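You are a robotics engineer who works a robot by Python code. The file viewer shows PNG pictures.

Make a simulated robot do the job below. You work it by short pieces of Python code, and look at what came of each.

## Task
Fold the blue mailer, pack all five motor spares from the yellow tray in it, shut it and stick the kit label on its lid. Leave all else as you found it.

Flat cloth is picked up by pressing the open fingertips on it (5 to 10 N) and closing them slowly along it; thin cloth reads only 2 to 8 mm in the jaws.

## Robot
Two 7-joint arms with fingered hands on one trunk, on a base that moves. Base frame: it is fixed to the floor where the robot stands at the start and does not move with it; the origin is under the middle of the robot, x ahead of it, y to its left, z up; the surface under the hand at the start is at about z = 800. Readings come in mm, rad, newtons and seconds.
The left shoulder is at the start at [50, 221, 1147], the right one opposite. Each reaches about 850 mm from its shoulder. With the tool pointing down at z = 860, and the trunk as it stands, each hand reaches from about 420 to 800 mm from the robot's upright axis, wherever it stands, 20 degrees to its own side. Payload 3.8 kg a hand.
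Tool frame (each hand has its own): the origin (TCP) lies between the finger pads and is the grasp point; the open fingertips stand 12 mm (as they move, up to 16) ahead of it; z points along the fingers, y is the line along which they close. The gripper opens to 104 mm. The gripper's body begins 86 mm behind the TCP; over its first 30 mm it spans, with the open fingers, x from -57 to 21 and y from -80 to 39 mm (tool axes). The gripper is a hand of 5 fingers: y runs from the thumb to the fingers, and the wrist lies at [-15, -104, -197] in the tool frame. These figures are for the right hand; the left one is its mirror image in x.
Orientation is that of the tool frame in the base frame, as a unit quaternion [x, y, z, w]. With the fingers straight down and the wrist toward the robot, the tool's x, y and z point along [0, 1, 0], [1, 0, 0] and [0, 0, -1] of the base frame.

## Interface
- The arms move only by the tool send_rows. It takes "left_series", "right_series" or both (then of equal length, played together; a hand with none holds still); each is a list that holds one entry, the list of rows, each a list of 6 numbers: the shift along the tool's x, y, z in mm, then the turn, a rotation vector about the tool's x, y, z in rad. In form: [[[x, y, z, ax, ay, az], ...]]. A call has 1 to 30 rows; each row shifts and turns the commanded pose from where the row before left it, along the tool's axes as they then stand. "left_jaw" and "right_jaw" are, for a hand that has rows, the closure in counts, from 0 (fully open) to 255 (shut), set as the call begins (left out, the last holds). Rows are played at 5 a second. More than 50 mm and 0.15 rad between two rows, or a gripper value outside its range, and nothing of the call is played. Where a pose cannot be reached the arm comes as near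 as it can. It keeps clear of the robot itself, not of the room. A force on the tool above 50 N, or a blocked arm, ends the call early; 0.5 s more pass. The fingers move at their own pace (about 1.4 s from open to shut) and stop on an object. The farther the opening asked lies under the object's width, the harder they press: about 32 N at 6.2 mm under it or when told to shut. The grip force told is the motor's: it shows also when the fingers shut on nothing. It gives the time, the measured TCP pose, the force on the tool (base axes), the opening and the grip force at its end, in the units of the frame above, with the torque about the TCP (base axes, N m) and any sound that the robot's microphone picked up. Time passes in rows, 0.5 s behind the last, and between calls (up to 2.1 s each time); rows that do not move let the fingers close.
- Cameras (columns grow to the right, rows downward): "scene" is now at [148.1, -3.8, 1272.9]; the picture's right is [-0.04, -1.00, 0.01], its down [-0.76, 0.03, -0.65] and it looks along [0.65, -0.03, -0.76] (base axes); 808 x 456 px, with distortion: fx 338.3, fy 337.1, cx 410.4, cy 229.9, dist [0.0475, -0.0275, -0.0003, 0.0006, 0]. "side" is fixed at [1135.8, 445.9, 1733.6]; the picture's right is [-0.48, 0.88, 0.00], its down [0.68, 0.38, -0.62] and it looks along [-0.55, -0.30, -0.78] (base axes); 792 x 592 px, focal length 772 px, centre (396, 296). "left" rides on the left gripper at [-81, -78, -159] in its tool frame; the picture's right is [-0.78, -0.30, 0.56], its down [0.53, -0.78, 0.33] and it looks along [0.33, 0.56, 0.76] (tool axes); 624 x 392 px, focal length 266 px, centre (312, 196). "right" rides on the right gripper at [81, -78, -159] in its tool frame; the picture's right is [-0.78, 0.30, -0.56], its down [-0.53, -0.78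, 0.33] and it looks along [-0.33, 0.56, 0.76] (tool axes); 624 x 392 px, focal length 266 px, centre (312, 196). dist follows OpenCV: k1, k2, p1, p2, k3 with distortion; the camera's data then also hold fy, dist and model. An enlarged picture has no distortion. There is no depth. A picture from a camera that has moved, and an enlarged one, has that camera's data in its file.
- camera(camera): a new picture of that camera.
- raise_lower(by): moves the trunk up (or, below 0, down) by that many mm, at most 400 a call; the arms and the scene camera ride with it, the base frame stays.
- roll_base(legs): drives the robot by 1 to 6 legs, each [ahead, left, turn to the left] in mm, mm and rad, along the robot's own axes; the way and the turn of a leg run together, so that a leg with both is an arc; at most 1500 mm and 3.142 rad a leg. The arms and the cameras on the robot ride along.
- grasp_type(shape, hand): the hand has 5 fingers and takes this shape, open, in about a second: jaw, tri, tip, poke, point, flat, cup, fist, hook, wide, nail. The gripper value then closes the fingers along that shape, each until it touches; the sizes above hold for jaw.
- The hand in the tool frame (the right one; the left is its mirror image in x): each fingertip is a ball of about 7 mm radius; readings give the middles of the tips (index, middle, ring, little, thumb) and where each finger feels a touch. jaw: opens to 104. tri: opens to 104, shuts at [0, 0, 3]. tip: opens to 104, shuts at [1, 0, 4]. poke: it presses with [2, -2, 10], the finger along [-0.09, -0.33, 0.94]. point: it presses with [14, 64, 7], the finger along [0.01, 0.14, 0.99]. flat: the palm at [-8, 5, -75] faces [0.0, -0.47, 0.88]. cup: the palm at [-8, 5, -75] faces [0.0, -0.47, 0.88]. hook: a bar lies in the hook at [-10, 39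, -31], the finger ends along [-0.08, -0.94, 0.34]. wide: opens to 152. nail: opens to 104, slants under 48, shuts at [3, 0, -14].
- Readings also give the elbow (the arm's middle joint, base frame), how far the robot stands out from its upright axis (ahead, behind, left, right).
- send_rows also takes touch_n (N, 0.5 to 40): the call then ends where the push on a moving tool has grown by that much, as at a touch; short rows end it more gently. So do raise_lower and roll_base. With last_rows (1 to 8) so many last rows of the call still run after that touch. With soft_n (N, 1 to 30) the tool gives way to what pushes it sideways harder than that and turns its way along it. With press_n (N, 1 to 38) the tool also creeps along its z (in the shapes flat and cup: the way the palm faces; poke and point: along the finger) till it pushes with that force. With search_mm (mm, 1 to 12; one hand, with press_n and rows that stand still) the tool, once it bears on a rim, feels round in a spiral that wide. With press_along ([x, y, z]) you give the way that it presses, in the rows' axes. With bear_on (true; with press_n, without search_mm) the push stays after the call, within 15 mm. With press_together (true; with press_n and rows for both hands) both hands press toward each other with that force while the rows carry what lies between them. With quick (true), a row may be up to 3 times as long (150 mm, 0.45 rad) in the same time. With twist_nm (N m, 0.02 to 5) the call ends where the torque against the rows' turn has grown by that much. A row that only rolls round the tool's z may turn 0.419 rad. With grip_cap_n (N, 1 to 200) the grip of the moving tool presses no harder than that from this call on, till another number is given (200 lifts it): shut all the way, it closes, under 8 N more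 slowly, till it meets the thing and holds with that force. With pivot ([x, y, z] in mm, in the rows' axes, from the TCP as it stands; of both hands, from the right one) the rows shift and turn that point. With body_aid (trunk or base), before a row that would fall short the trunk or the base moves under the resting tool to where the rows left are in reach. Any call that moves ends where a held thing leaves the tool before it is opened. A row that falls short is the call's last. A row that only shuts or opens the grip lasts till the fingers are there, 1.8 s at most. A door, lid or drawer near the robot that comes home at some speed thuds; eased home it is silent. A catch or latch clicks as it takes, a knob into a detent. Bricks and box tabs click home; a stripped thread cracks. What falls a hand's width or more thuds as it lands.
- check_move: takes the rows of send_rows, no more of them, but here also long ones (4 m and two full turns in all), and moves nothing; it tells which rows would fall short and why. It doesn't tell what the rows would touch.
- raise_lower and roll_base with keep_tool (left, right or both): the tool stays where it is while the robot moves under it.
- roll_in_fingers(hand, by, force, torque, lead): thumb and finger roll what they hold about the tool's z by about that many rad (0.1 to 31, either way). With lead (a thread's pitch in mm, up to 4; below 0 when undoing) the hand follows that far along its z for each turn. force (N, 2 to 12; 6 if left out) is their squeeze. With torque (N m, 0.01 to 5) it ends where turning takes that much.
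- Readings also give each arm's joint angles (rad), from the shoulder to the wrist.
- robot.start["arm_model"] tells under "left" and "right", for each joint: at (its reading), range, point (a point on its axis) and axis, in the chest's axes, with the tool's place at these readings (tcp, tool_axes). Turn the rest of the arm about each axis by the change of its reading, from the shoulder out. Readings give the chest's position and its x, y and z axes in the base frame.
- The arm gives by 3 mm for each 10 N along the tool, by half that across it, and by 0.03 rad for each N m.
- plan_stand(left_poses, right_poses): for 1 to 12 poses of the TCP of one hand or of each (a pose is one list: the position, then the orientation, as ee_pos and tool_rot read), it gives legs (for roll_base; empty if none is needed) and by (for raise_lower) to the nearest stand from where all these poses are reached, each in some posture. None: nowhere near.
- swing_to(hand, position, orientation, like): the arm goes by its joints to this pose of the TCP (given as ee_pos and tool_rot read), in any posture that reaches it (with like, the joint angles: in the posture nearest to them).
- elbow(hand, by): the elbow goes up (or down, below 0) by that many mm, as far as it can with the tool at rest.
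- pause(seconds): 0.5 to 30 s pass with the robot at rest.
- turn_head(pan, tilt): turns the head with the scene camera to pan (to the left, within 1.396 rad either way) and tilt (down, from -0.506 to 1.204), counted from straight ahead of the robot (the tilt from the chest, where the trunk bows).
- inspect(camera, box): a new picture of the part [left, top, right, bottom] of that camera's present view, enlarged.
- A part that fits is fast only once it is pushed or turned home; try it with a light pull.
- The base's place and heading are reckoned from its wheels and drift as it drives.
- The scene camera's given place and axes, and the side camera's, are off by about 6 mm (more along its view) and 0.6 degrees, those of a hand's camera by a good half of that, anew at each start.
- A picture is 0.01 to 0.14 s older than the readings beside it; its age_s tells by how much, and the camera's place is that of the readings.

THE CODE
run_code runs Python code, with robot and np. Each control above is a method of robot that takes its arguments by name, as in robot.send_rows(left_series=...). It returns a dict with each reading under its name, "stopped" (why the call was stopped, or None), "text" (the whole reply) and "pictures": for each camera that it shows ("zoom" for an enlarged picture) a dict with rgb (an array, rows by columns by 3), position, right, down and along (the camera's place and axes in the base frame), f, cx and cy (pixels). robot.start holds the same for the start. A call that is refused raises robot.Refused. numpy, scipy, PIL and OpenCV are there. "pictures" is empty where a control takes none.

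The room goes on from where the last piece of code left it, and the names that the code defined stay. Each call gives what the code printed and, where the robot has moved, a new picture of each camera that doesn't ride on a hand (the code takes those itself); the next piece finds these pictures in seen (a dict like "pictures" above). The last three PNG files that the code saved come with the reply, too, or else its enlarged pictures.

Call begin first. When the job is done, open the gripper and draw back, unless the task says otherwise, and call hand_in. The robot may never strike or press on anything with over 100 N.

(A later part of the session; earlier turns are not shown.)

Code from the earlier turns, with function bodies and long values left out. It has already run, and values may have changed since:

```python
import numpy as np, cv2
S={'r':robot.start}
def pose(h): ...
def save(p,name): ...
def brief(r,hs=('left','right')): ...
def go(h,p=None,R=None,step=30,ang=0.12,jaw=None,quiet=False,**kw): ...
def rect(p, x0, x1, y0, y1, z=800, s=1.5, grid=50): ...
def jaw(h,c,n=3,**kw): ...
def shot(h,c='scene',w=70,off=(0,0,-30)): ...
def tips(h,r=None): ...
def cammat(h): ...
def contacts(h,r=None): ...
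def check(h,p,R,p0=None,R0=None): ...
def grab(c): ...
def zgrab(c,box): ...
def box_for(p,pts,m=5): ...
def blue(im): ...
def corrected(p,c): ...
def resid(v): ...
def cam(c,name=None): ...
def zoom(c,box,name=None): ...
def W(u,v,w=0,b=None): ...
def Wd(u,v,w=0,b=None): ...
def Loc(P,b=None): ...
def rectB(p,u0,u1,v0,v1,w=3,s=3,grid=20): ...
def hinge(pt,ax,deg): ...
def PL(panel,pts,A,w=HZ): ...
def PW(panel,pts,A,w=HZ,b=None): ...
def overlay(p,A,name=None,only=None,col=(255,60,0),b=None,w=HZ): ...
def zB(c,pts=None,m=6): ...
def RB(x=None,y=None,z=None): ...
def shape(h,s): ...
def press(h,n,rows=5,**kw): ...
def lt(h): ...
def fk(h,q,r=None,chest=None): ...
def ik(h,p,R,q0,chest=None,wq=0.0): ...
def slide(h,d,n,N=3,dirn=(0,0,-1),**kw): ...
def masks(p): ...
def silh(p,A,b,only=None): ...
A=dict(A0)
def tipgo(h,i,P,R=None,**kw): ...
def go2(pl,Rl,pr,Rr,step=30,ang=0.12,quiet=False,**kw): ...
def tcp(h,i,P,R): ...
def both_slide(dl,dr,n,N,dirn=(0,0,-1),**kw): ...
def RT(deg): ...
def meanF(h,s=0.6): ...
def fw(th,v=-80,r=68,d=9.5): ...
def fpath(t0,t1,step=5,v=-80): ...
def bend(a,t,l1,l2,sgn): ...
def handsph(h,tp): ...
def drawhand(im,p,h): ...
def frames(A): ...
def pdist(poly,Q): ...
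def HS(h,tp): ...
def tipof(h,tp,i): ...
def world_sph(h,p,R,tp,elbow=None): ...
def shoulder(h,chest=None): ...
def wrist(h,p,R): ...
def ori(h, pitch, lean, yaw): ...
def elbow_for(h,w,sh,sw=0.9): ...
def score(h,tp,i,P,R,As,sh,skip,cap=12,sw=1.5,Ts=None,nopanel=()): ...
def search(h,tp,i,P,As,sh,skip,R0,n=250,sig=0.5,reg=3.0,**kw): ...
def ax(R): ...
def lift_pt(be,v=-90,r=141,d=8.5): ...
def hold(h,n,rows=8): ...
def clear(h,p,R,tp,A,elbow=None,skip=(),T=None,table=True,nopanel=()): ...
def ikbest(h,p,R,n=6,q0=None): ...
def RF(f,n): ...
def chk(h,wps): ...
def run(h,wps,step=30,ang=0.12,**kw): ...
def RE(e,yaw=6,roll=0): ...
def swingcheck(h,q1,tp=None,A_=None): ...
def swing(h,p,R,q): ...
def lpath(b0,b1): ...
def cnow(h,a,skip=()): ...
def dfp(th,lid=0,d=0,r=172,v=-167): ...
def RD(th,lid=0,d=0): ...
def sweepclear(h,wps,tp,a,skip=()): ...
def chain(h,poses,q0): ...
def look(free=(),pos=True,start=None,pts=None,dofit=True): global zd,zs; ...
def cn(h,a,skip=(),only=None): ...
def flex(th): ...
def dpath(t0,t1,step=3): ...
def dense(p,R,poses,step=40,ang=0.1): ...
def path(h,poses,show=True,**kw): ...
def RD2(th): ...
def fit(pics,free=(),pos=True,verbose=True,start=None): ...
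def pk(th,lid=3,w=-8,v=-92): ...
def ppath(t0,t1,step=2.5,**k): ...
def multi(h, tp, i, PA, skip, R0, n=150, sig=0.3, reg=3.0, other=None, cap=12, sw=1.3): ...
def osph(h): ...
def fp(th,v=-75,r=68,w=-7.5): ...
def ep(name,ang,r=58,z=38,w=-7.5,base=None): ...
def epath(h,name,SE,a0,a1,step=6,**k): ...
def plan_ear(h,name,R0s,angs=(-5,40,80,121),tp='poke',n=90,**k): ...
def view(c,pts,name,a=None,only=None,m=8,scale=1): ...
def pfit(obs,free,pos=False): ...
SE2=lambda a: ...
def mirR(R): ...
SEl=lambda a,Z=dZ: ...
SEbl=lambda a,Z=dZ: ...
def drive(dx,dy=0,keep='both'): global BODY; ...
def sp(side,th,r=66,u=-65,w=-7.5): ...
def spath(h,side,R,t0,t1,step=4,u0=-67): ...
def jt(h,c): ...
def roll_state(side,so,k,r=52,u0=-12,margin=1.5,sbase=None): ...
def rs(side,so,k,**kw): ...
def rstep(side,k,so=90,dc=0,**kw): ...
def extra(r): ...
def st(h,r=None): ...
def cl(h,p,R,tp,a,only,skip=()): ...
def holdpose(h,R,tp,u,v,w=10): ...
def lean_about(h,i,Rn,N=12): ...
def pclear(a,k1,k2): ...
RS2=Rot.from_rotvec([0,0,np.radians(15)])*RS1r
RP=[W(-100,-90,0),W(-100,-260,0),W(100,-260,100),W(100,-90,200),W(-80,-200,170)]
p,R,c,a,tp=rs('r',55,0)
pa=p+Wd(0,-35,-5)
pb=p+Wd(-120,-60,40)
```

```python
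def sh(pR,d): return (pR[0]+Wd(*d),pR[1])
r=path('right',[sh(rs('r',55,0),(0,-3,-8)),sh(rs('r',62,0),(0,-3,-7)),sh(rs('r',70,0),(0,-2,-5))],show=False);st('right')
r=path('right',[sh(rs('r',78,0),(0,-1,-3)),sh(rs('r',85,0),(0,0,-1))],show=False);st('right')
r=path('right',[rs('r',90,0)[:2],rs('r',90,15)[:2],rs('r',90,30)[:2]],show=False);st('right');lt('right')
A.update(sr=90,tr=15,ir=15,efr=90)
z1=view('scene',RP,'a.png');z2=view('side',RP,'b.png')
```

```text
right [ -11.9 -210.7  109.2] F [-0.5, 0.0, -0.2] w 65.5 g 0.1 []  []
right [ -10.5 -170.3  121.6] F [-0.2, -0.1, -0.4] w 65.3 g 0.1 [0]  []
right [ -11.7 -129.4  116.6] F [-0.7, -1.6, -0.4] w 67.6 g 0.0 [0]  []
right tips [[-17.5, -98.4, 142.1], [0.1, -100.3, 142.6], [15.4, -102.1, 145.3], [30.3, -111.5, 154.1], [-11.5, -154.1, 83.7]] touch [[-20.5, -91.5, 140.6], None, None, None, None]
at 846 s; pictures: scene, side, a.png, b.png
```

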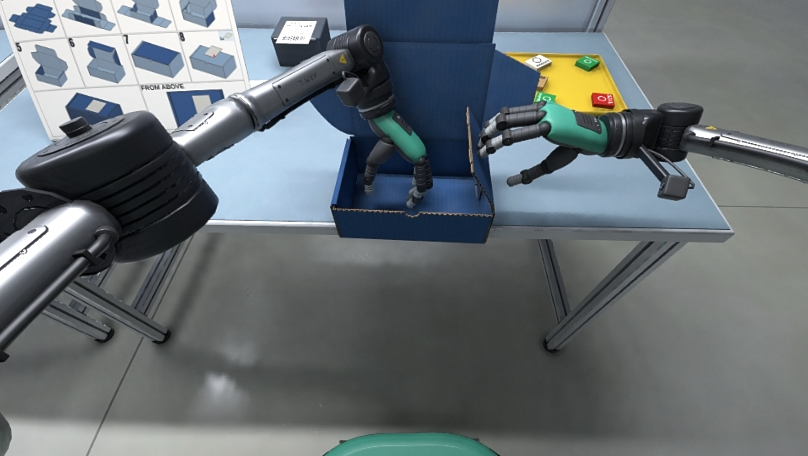

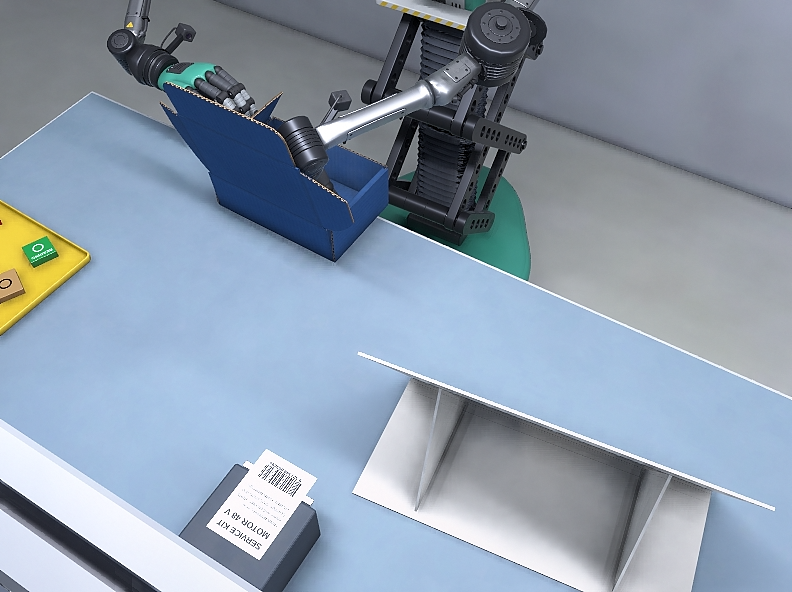

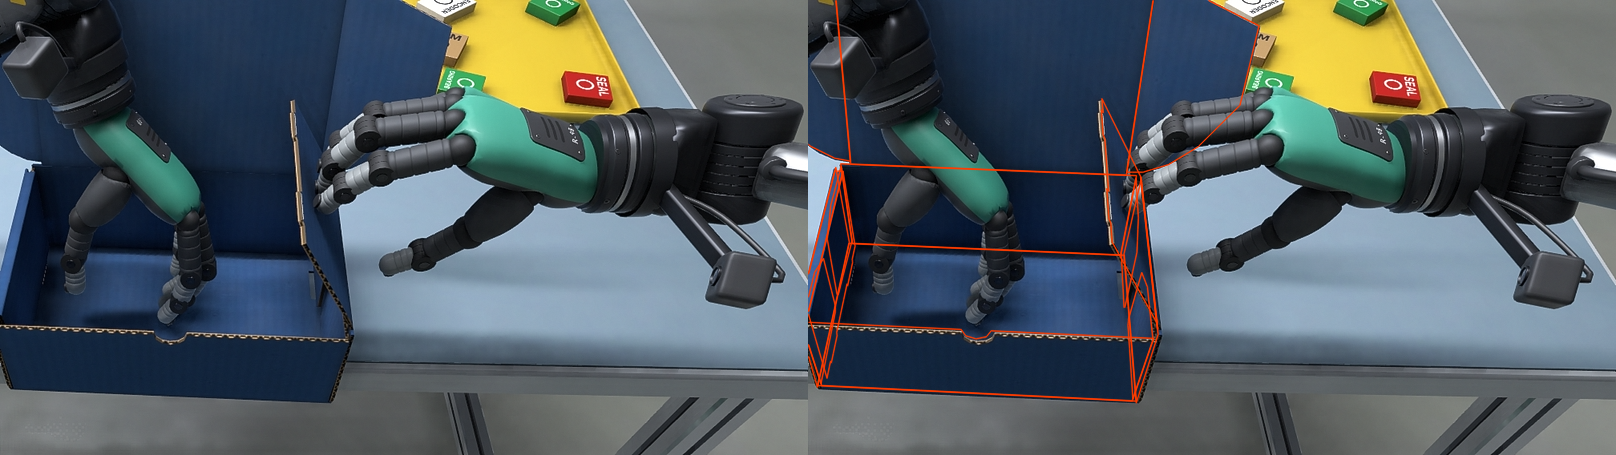

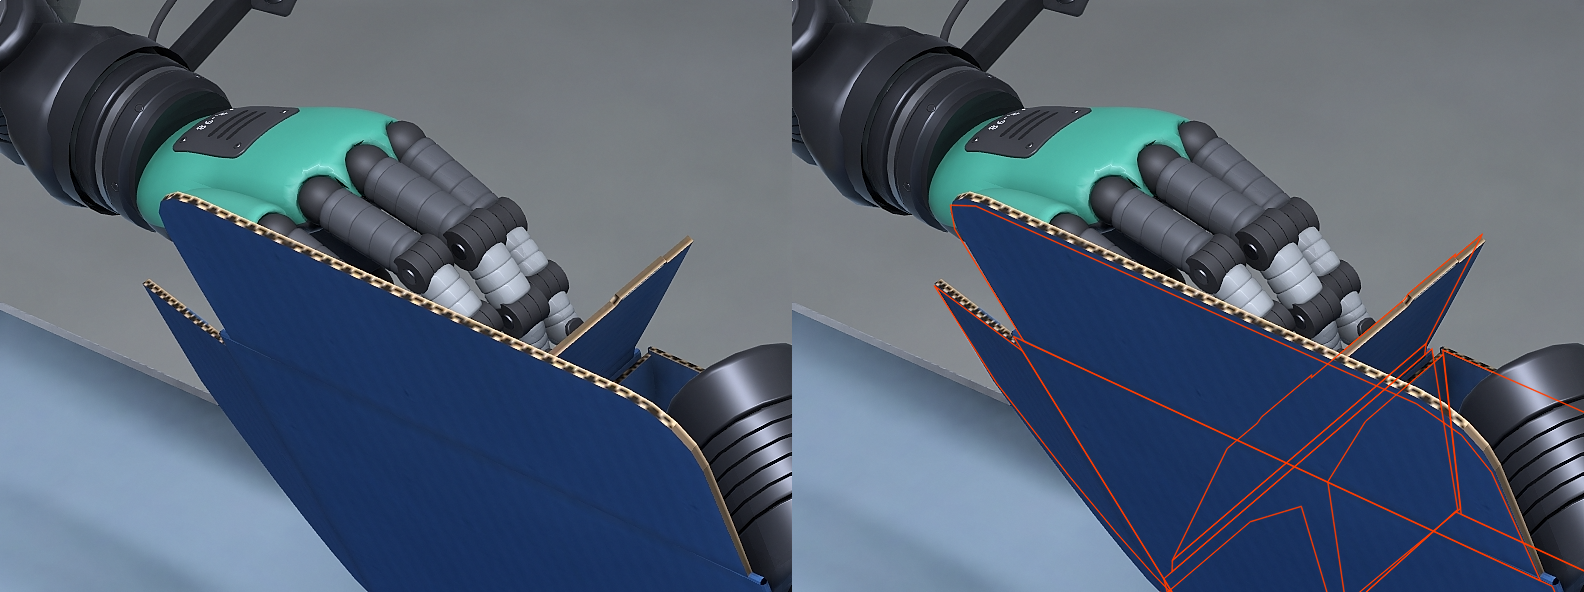

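```python
r=lean_about('left',2,ori('left',-8,-6,0),N=16)
r=lean_about('left',1,ori('left',0,3,0),N=16)
r=hold('left',22,5)
A.update(b=87,lid=-1.5)
print([(k,cn('left',dict(A,tr=k/2,ir=k/2),only=['ir'])) for k in (60,80,90,100,120)],cn('left',A,only=['il','tl']))
look(['lid','b'],False,dofit=False)
```

```text
t=847.6 stop=None
 left p=[382.1, -108.1, 820.4] q=[0.995, -0.036, -0.056, -0.073] F=[-1.9, 1.9, 12.3] w=59.0 g=0.0
left tips [[-16.0, 5.0, 11.9], [0.2, 6.6, 11.8], [18.8, -0.2, 11.5], [33.1, 0.2, 21.5], [-9.6, 79.0, 22.7]] touch [None, [3.8, 8.4, 3.2], [22.0, 0.6, 2.6], None, None]
t=849.3 stop=None
 left p=[382.6, -107.0, 815.1] q=[0.999, -0.037, 0.025, 0.003] F=[-0.5, 2.5, 15.7] w=60.2 g=0.1
left tips [[-14.7, 5.3, 11.0], [2.3, 3.3, 10.6], [18.2, 3.6, 17.0], [32.0, 2.2, 29.2], [-8.9, 80.0, 11.7]] touch [[-18.8, 2.5, 2.6], [-2.2, 2.4, 1.9], None, None, [-12.1, 84.3, 2.8]]
t=850.8 stop=None
 left p=[381.7, -109.4, 813.5] q=[0.999, -0.038, 0.024, 0.002] F=[-0.8, -2.1, 20.7] w=50.8 g=1.1
left tips [[-15.9, 5.2, 10.6], [1.1, 4.5, 9.7], [17.4, 1.1, 15.3], [31.3, -0.3, 27.4], [-9.4, 66.5, 11.7]] touch [[-19.2, 4.1, 1.4], [-2.9, 5.4, 2.7], None, None, [-13.6, 69.4, 2.1]]
[(60, (60.8, 'ir', 'palm')), (80, (39.1, 'ir', 'f1')), (90, (29.2, 'ir', 'f2')), (100, (21.3, 'ir', 'f2')), (120, (19.9, 'ir', 'f1'))] (17.5, 'il', 'th')
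at 851 s; pictures: scene, side, a.png, b.png
```

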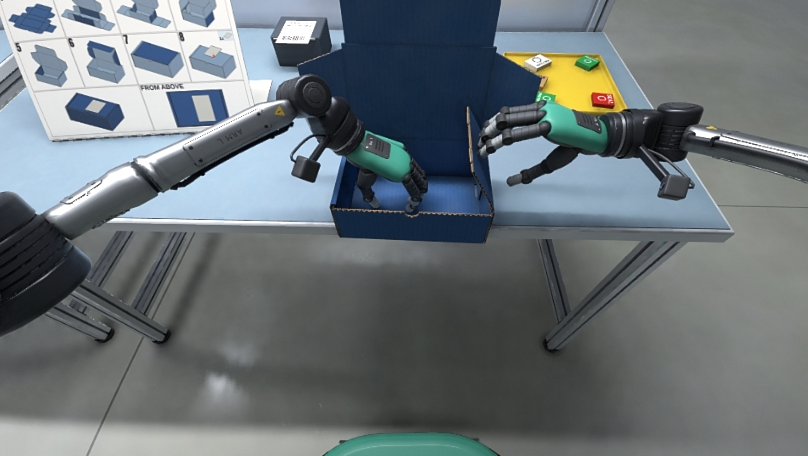

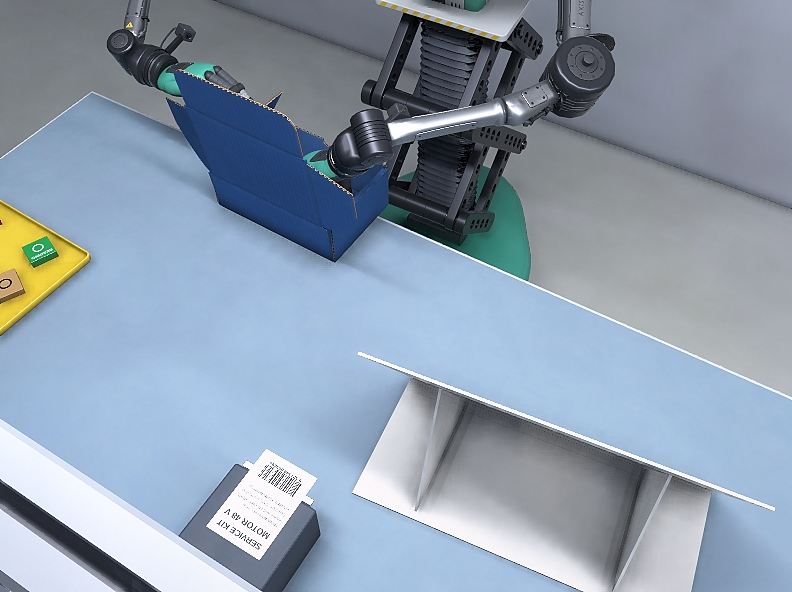

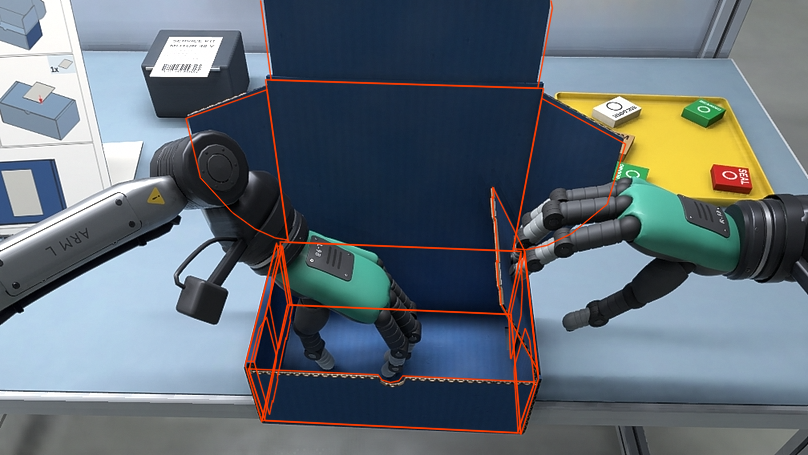

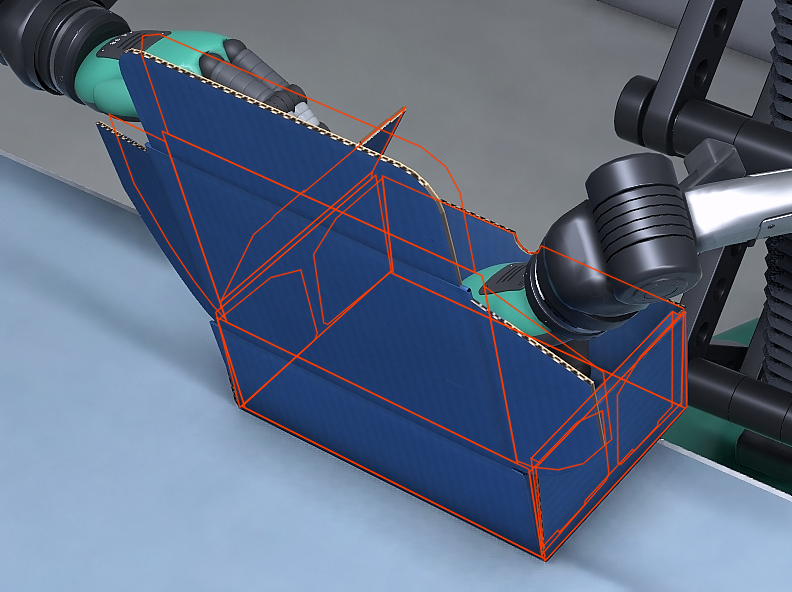

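```python
A.update(b=85,lid=-4)
def rstep(side,k,so=90,dc=0,**kw):
    h='left' if side=='l' else 'right'
    p,R,c,a,tp=rs(side,so,k)
    r=path(h,[(p,R)],show=False,**{h+'_jaw':int(c+dc)},**kw);print(k,end=' ');st(h)
    for n in ('s','t','i'): A[n+side]=a[n+side]
    return r
for k in (45,60,75,90,105,118,130,140):
    r=rstep('r',k,grip_cap_n=200)
    if r['stopped'] or np.linalg.norm(r['right_wrist_force'])>9: break
lt('right')
z1=view('scene',RP,'a.png');z2=cam('left','b.png')
```

```text
45 right [ -11.1 -114.3  108.9] F [-1.3, -0.7, 2.3] w 65.1 g 0.0 [1]  []
60 right [ -12.8 -104.9   98.1] F [-0.1, -1.3, 1.1] w 64.1 g 0.0 [1]  []
75 right [ -11.8 -103.6   86.5] F [-0.3, -0.1, 2.8] w 70.5 g 0.0 [0, 1]  []
90 right [-12.4 -99.7  74.9] F [0.7, -0.1, 1.1] w 67.7 g 0.1 [1]  []
105 right [-10.3 -97.4  68.8] F [0.6, -1.6, 3.1] w 59.1 g 5.4 [0, 1, 4]  []
118 right [ -13.5 -100.    62. ] F [0.8, 0.0, 2.3] w 56.1 g 0.0 [0, 1, 2]  []
130 right [ -11.4 -100.7   51.9] F [-0.1, 0.3, 1.5] w 49.6 g 5.0 [0, 1, 4]  []
140 right [ -11.2 -102.3   49.5] F [0.2, -0.6, 1.7] w 41.8 g 5.4 [0, 1, 4]  []
right tips [[-16.6, -73.6, 51.4], [-0.3, -73.4, 51.3], [16.0, -75.8, 55.2], [31.5, -80.2, 66.3], [-11.6, -128.8, 40.6]] touch [[-16.5, -77.7, 47.7], [-0.5, -77.8, 48.4], None, None, [-11.7, -123.1, 41.0]]
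at 857 s; pictures: scene, side, a.png, b.png
```

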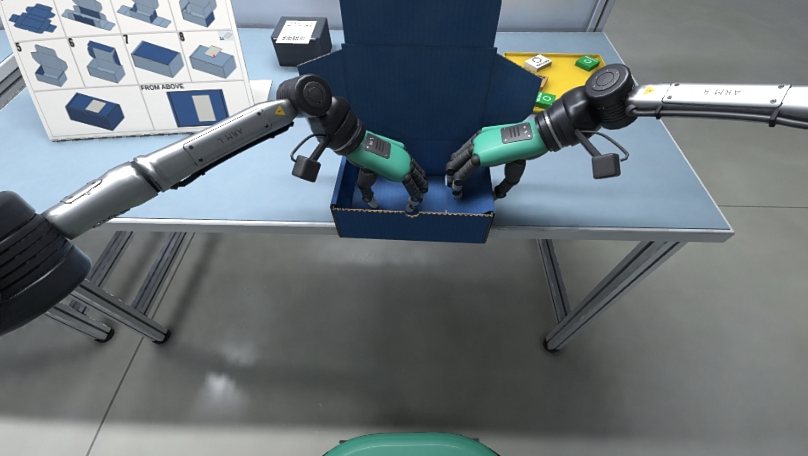

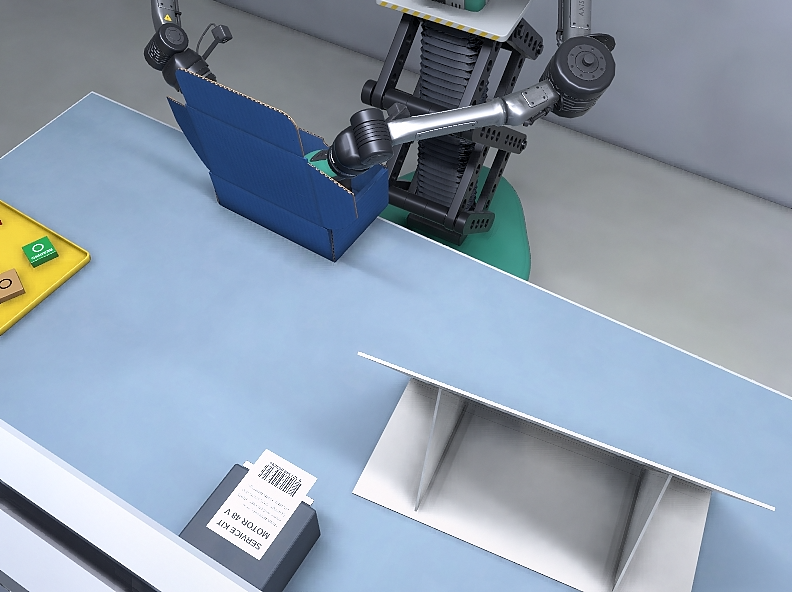

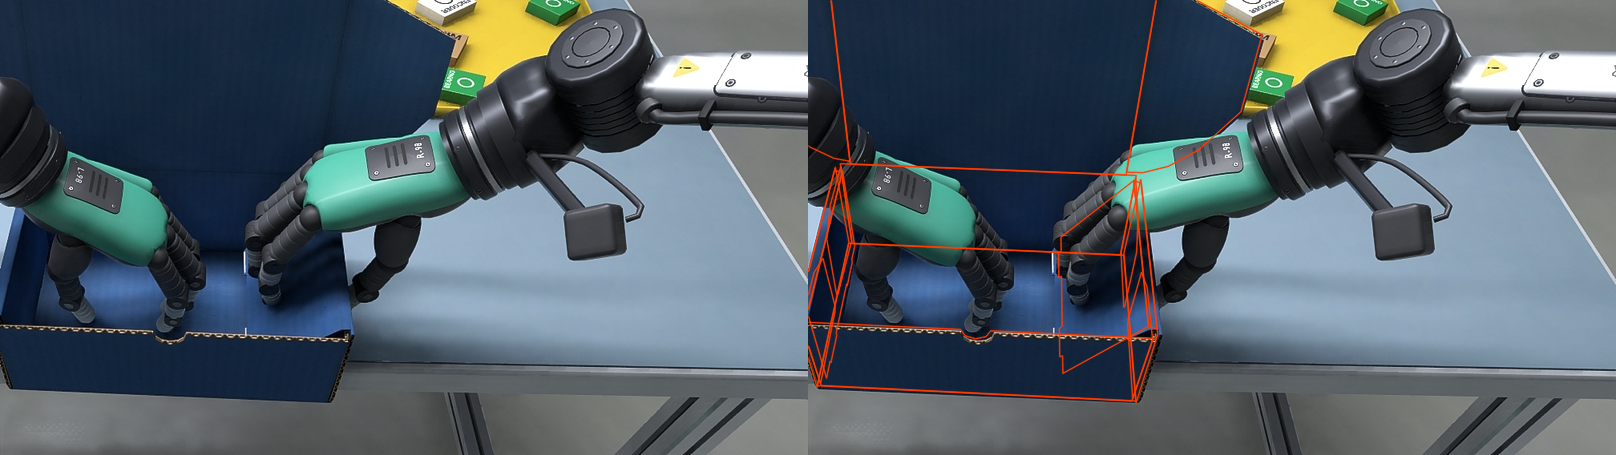

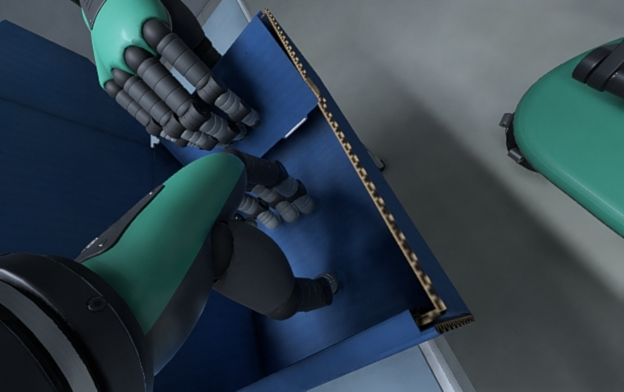

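```python
R2r=rs('r',90,180)[1]
r=rstep('r',150)
r=path('right',[(W(-12,-103,36),R2r)],show=False,right_jaw=150);st('right')
r=path('right',[(W(-12,-103,27),R2r),(W(-12,-103,19),R2r)],show=False);st('right')
r=path('right',[(W(-12,-108.5,19.5),R2r)],show=False,right_jaw=180);st('right')
r=path('right',[(W(-12,-113,20.5),R2r)],show=False,right_jaw=205);st('right')
r=path('right',[(W(-12,-117,20.5),R2r)],show=False,right_jaw=230);st('right')
r=jaw('right',255,5);st('right');lt('right')
z2=zoom('left',[150,40,350,200],'b.png')
```

```text
150 right [ -12.5 -109.1   44.4] F [0.7, -2.6, 2.1] w 34.0 g 10.8 [0, 1, 4]  []
right [ -12.2 -100.7   35.9] F [-0.3, -0.9, 1.6] w 40.1 g 0.0 [0, 1, 4]  []
right [ -11.9 -105.2   21.1] F [-0.4, -2.7, 3.3] w 38.2 g 2.3 [0, 2, 4]  []
right [ -12.3 -111.2   16.5] F [-0.2, -10.5, 3.1] w 29.7 g 16.5 [0, 1, 2, 4]  []
right [ -12.8 -111.5   16.9] F [0.1, -8.0, -0.6] w 20.5 g 22.7 [0, 1, 2, 4]  []
right [ -11.8 -115.4   20.7] F [-0.2, -2.5, -2.3] w 13.8 g 29.8 [0, 1, 2, 4]  []
right [ -11.2 -113.2   22.6] F [-1.1, -0.3, -4.2] w 8.6 g 31.9 [0, 1, 2, 3, 4]  []
right tips [[-16.7, -103.1, 19.8], [-1.5, -102.9, 20.2], [15.7, -102.4, 23.5], [29.6, -102.5, 34.3], [-11.2, -121.1, 19.9]] touch [[-15.9, -106.8, 20.0], [-1.4, -107.0, 19.8], [16.3, -107.6, 23.1], [29.5, -107.3, 34.5], [-11.0, -116.8, 20.8]]
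at 864 s; pictures: scene, side, b.png
```

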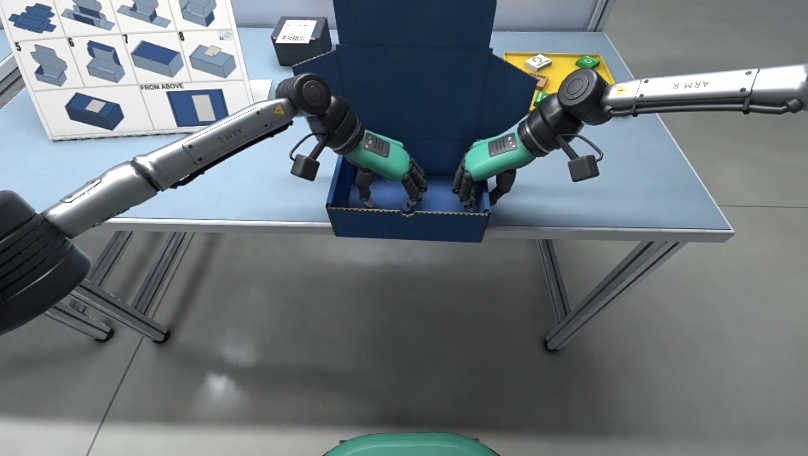

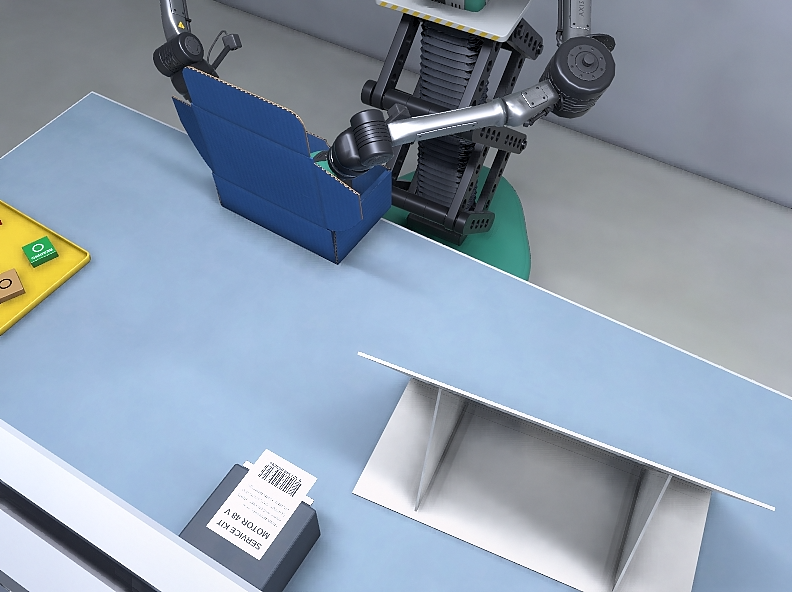

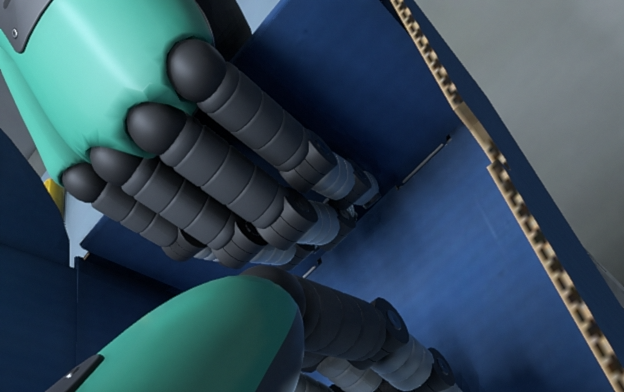

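```python
z2=zoom('left',[240,75,320,160],'a.png')
p,R=pose('right')
r=path('right',[(p+[0,0,-1.5],R),(p+[0,0,-3],R),(p+[0,0,-3],R)],show=False);st('right')
r=jaw('right',255,3);st('right')
z2=zoom('left',[240,75,320,160],'b.png')
```

```text
right [ -12.3 -113.7   20.5] F [0.5, -0.5, 1.4] w 8.2 g 31.9 [0, 1, 2, 3, 4]  []
right [ -12.3 -113.7   20.5] F [-0.3, 0.7, -0.1] w 8.1 g 31.8 [0, 1, 2, 3, 4]  []
at 866 s; pictures: scene, side, a.png, b.png
```

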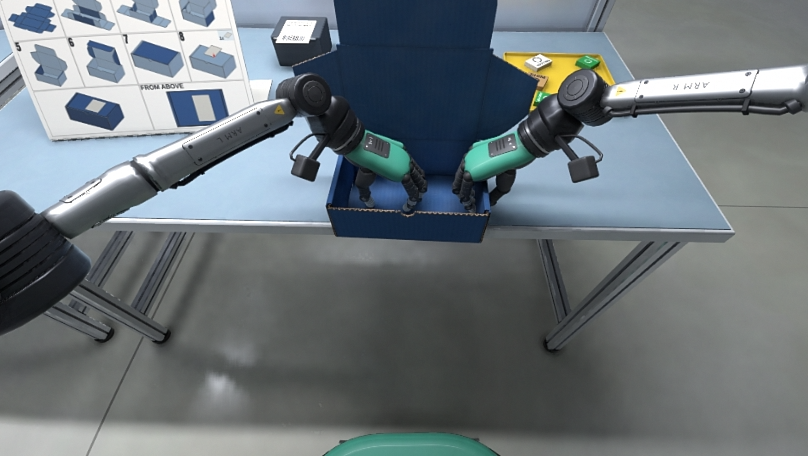

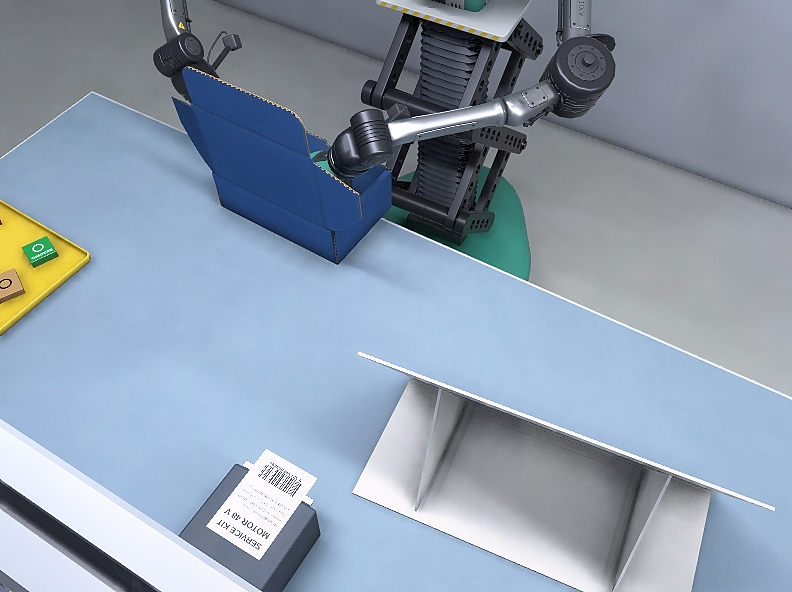

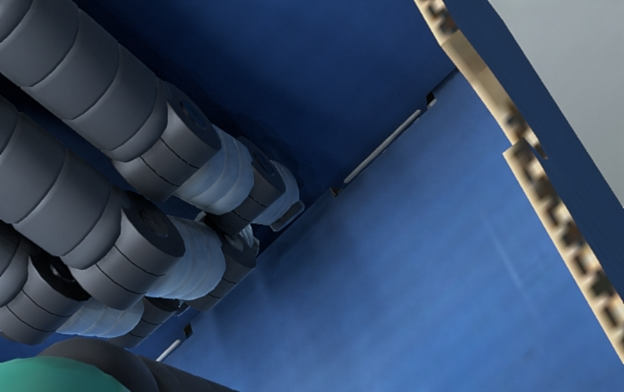

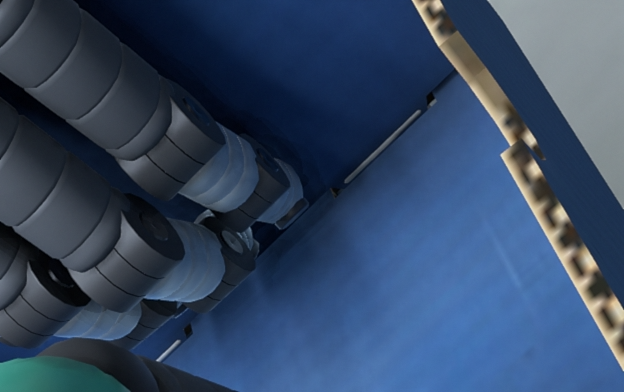

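```python
p,R=pose('right')
r=path('right',[(p+[0,0,-2],R),(p+[0,-1,-4],R),(p+[0,-1,-4],R)],show=False);st('right')
r=jaw('right',255,3);st('right')
z2=zoom('left',[240,75,320,160],'b.png')
```

```text
right [ -12.3 -113.5   20. ] F [-3.3, 0.3, 1.6] w 8.3 g 32.4 [0, 1, 2, 3, 4]  []
right [ -12.3 -113.5   20. ] F [-2.4, 1.0, 0.8] w 8.4 g 32.0 [0, 1, 2, 3, 4]  []
at 867 s; pictures: scene, side, b.png
```

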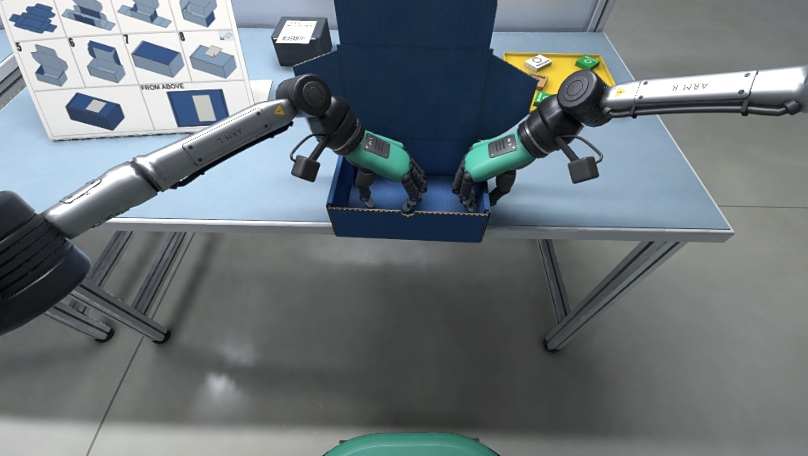

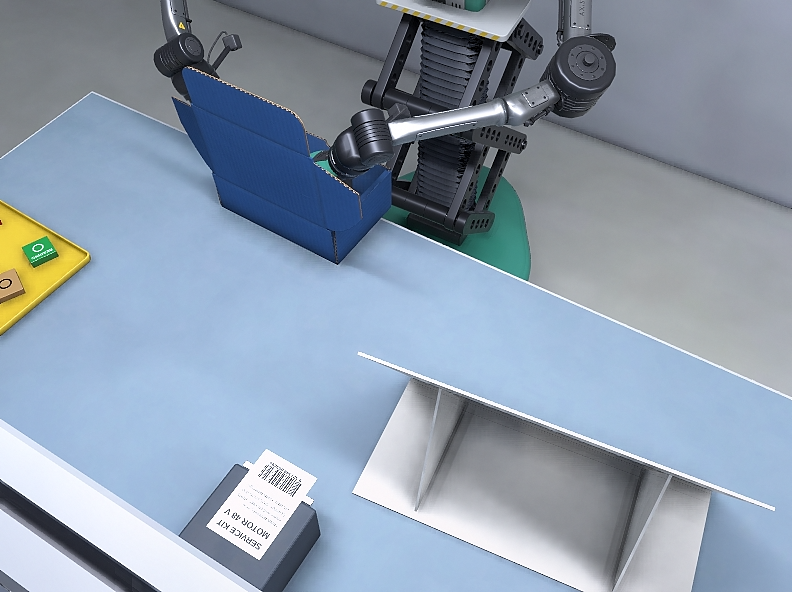

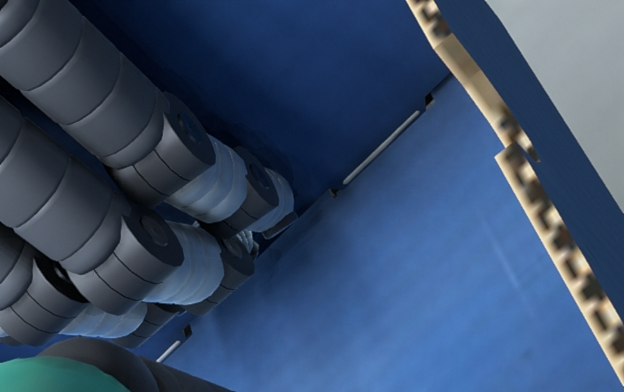

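```python
r=press('right',10,8);st('right');st('left');lt('right')
z2=zoom('left',[240,75,320,160],'b.png')
```

```text
t=869.3 stop=None
 right p=[369.3, -261.6, 819.8] q=[0.032, 0.999, 0.003, -0.001] F=[-6.2, -0.6, 10.8] w=8.7 g=32.4
right [ -11.7 -113.3   19.8] F [-6.2, -0.6, 10.8] w 8.7 g 32.4 [0, 1, 2, 3, 4]  []
left [-8.9 41.6 14.2] F [1.4, 1.2, 22.5] w 53.9 g 0.4 [0, 4]  []
right tips [[-13.5, -104.2, 17.7], [-0.8, -102.3, 17.7], [15.7, -102.9, 21.0], [31.5, -103.0, 31.9], [-10.4, -123.0, 16.6]] touch [[-14.0, -108.8, 17.6], [-1.1, -108.5, 17.6], [16.2, -108.4, 20.7], [32.6, -108.2, 31.9], [-10.1, -117.9, 17.9]]
at 869 s; pictures: scene, side, b.png
```

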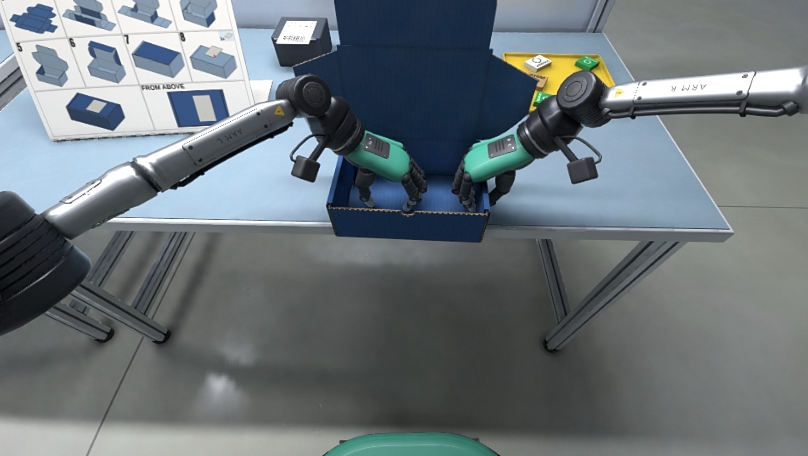

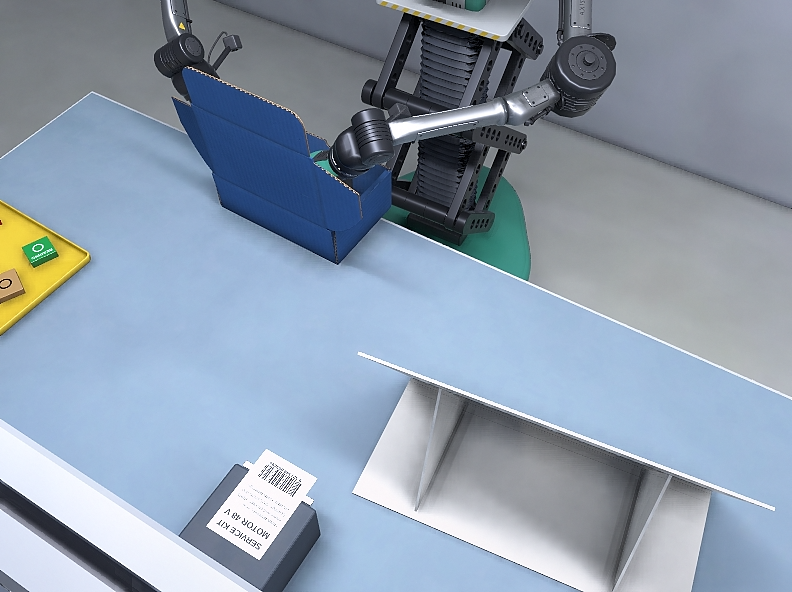

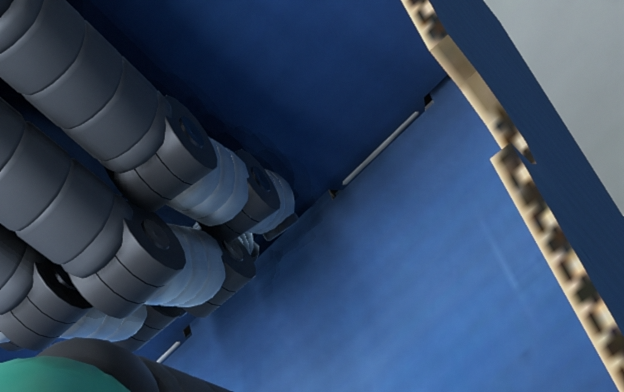

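```python
p,R=pose('right')
r=path('right',[(W(-12,-112.5,21),R2r)],show=False,right_jaw=205);st('right')
r=jaw('right',205,3);st('right');lt('right')
z2=zoom('left',[240,75,320,160],'b.png')
```

```text
right [ -11.2 -112.1   14.2] F [1.4, 0.1, 2.0] w 19.6 g 0.1 [0]  []
right [ -10.3 -114.4   14.4] F [1.6, -1.7, 3.7] w 18.4 g 0.2 [0]  []
right tips [[-15.9, -98.2, 10.3], [0.6, -97.6, 10.8], [18.4, -97.9, 15.0], [31.5, -94.1, 26.7], [-9.8, -132.2, 11.3]] touch [[-19.7, -97.4, 2.9], None, None, None, None]
at 872 s; pictures: scene, side, b.png
```

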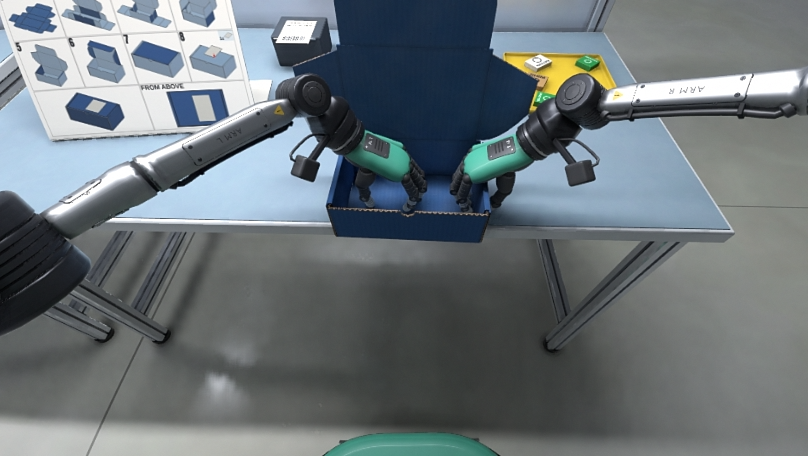

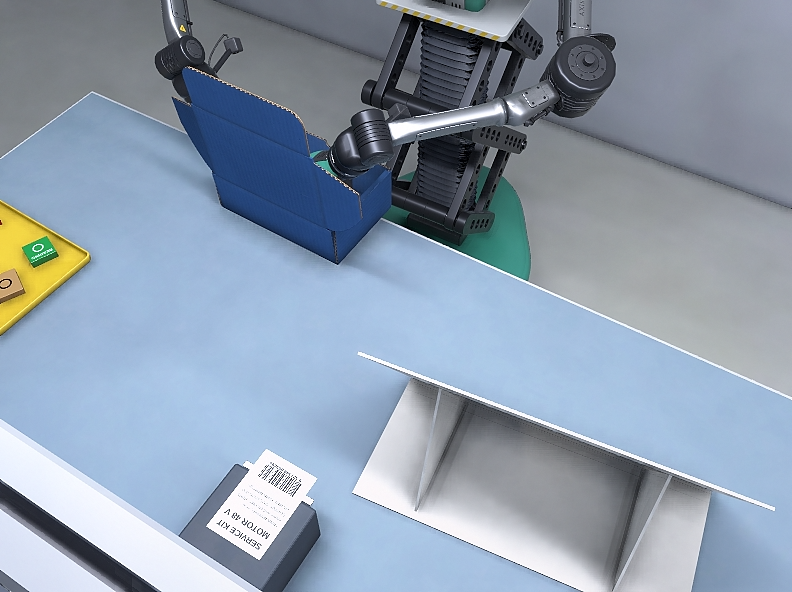

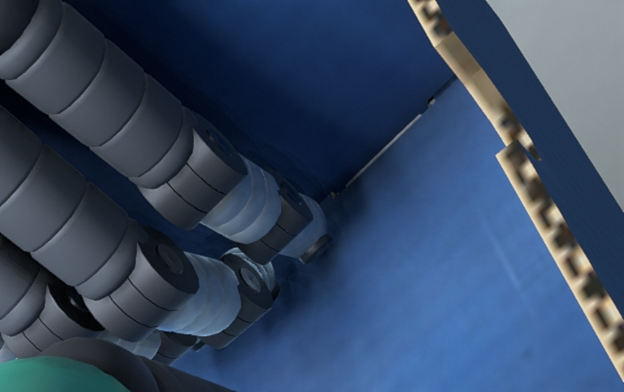

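```python
print([l for l in r['text'].split('\n') if 'heard' in l])
r=path('right',[(W(-12,-113.5,19),R2r)],show=False);st('right')
r=jaw('right',255,5);st('right')
z2=zoom('left',[240,75,320,160],'a.png')
r=jaw('right',150,5);st('right')
r=path('right',[(W(-12,-113,60),R2r),(W(-14,-113,115),R2r)],show=False);st('right')
z2=zoom('left',[170,60,330,180],'b.png')
```

```text
[]
right [ -13.  -111.7   18.3] F [-0.2, 0.0, 0.5] w 19.6 g 0.1 []  []
right [ -13.1 -111.6   18.5] F [0.1, 2.4, -0.1] w 2.3 g 32.1 [0, 1, 2, 3, 4]  ['heard: click, click']
right [ -12.6 -113.    18.6] F [-0.7, -0.2, 0.2] w 42.7 g 0.1 []  []
right [ -14.  -113.8  115.3] F [0.1, 0.0, 0.1] w 42.7 g 0.1 []  []
at 879 s; pictures: scene, side, a.png, b.png
```

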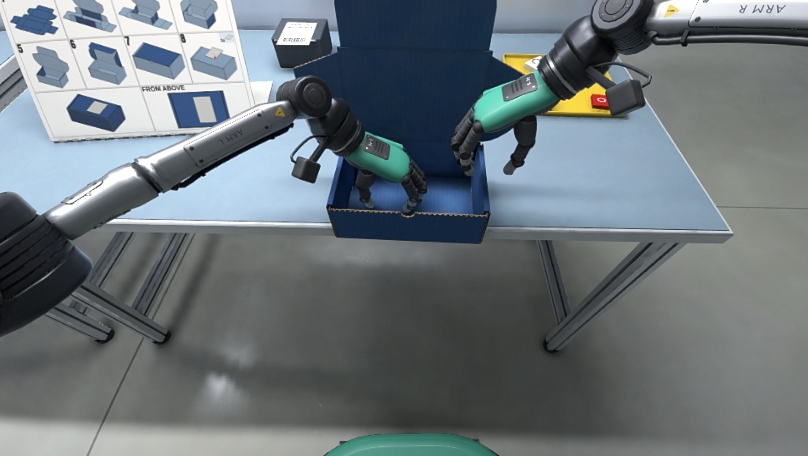

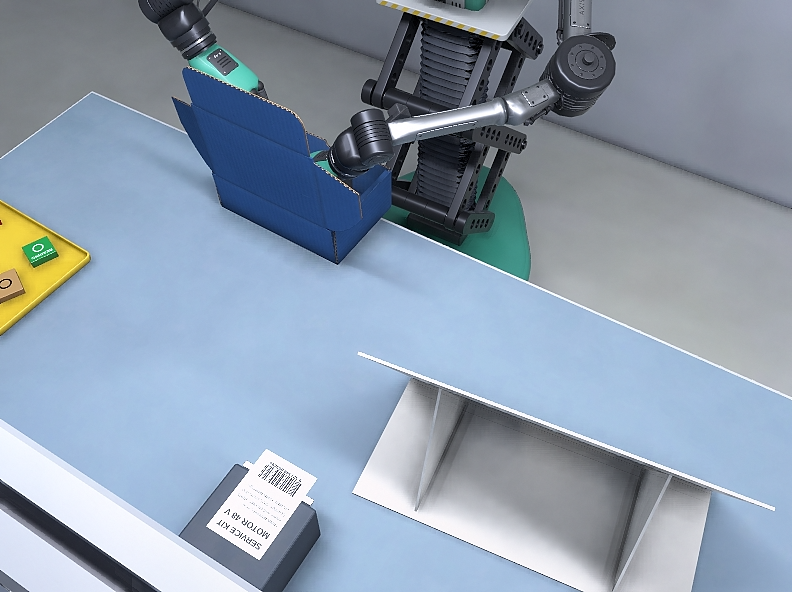

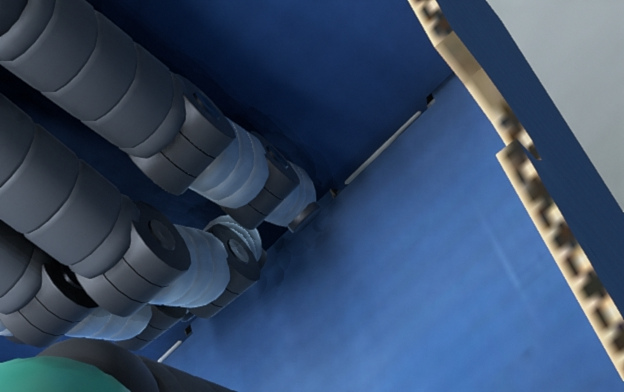

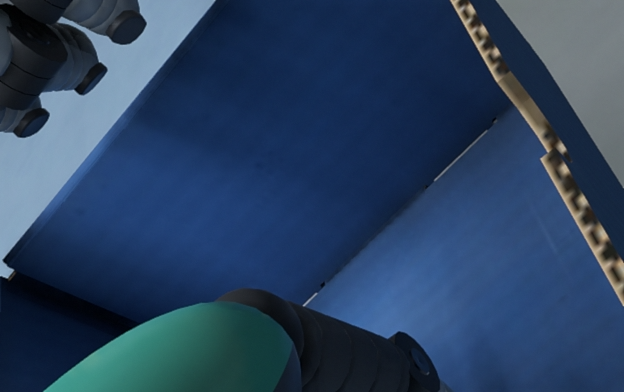

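```python
p,R=pose('left')
r=path('left',[(p+Wd(0,0,25),R),(p+Wd(-5,0,105),R)],show=False);st('left')
r=path('left',[(p+Wd(-20,130,130),R)],show=False);st('left')
A.update(sr=90,tr=90,ir=90,efr=90,ebr=90,b=87.5,f=87,lid=-1.5)
look(['lid','dr'],True)
z3=zB('scene',[W(-80,-125,0),W(-80,125,0),W(80,125,90),W(80,-125,90),W(-80,125,90),W(-80,-125,90)],3);save(z3,'c.png')
```

```text
left [-14.5  39.8 104.7] F [-0.4, 0.1, 0.4] w 59.2 g 0.0 []  []
left [-31.3 170.  145.1] F [0.0, -1.2, -0.1] w 59.2 g 0.1 []  []
B=(391.3,-143.4,-4.00 deg) {'f': 87.0, 'b': 87.5, 'efl': 90.0, 'efr': 90.0, 'ebl': 90.0, 'ebr': 90.0, 'sl': 90.0, 'sr': 90.0, 'tl': 90.0, 'tr': 90.0, 'il': 90.0, 'ir': 90.0, 'lid': -3.1, 'dr': 15.6} cost 3267
at 881 s; pictures: scene, side, a.png, b.png, c.png
```

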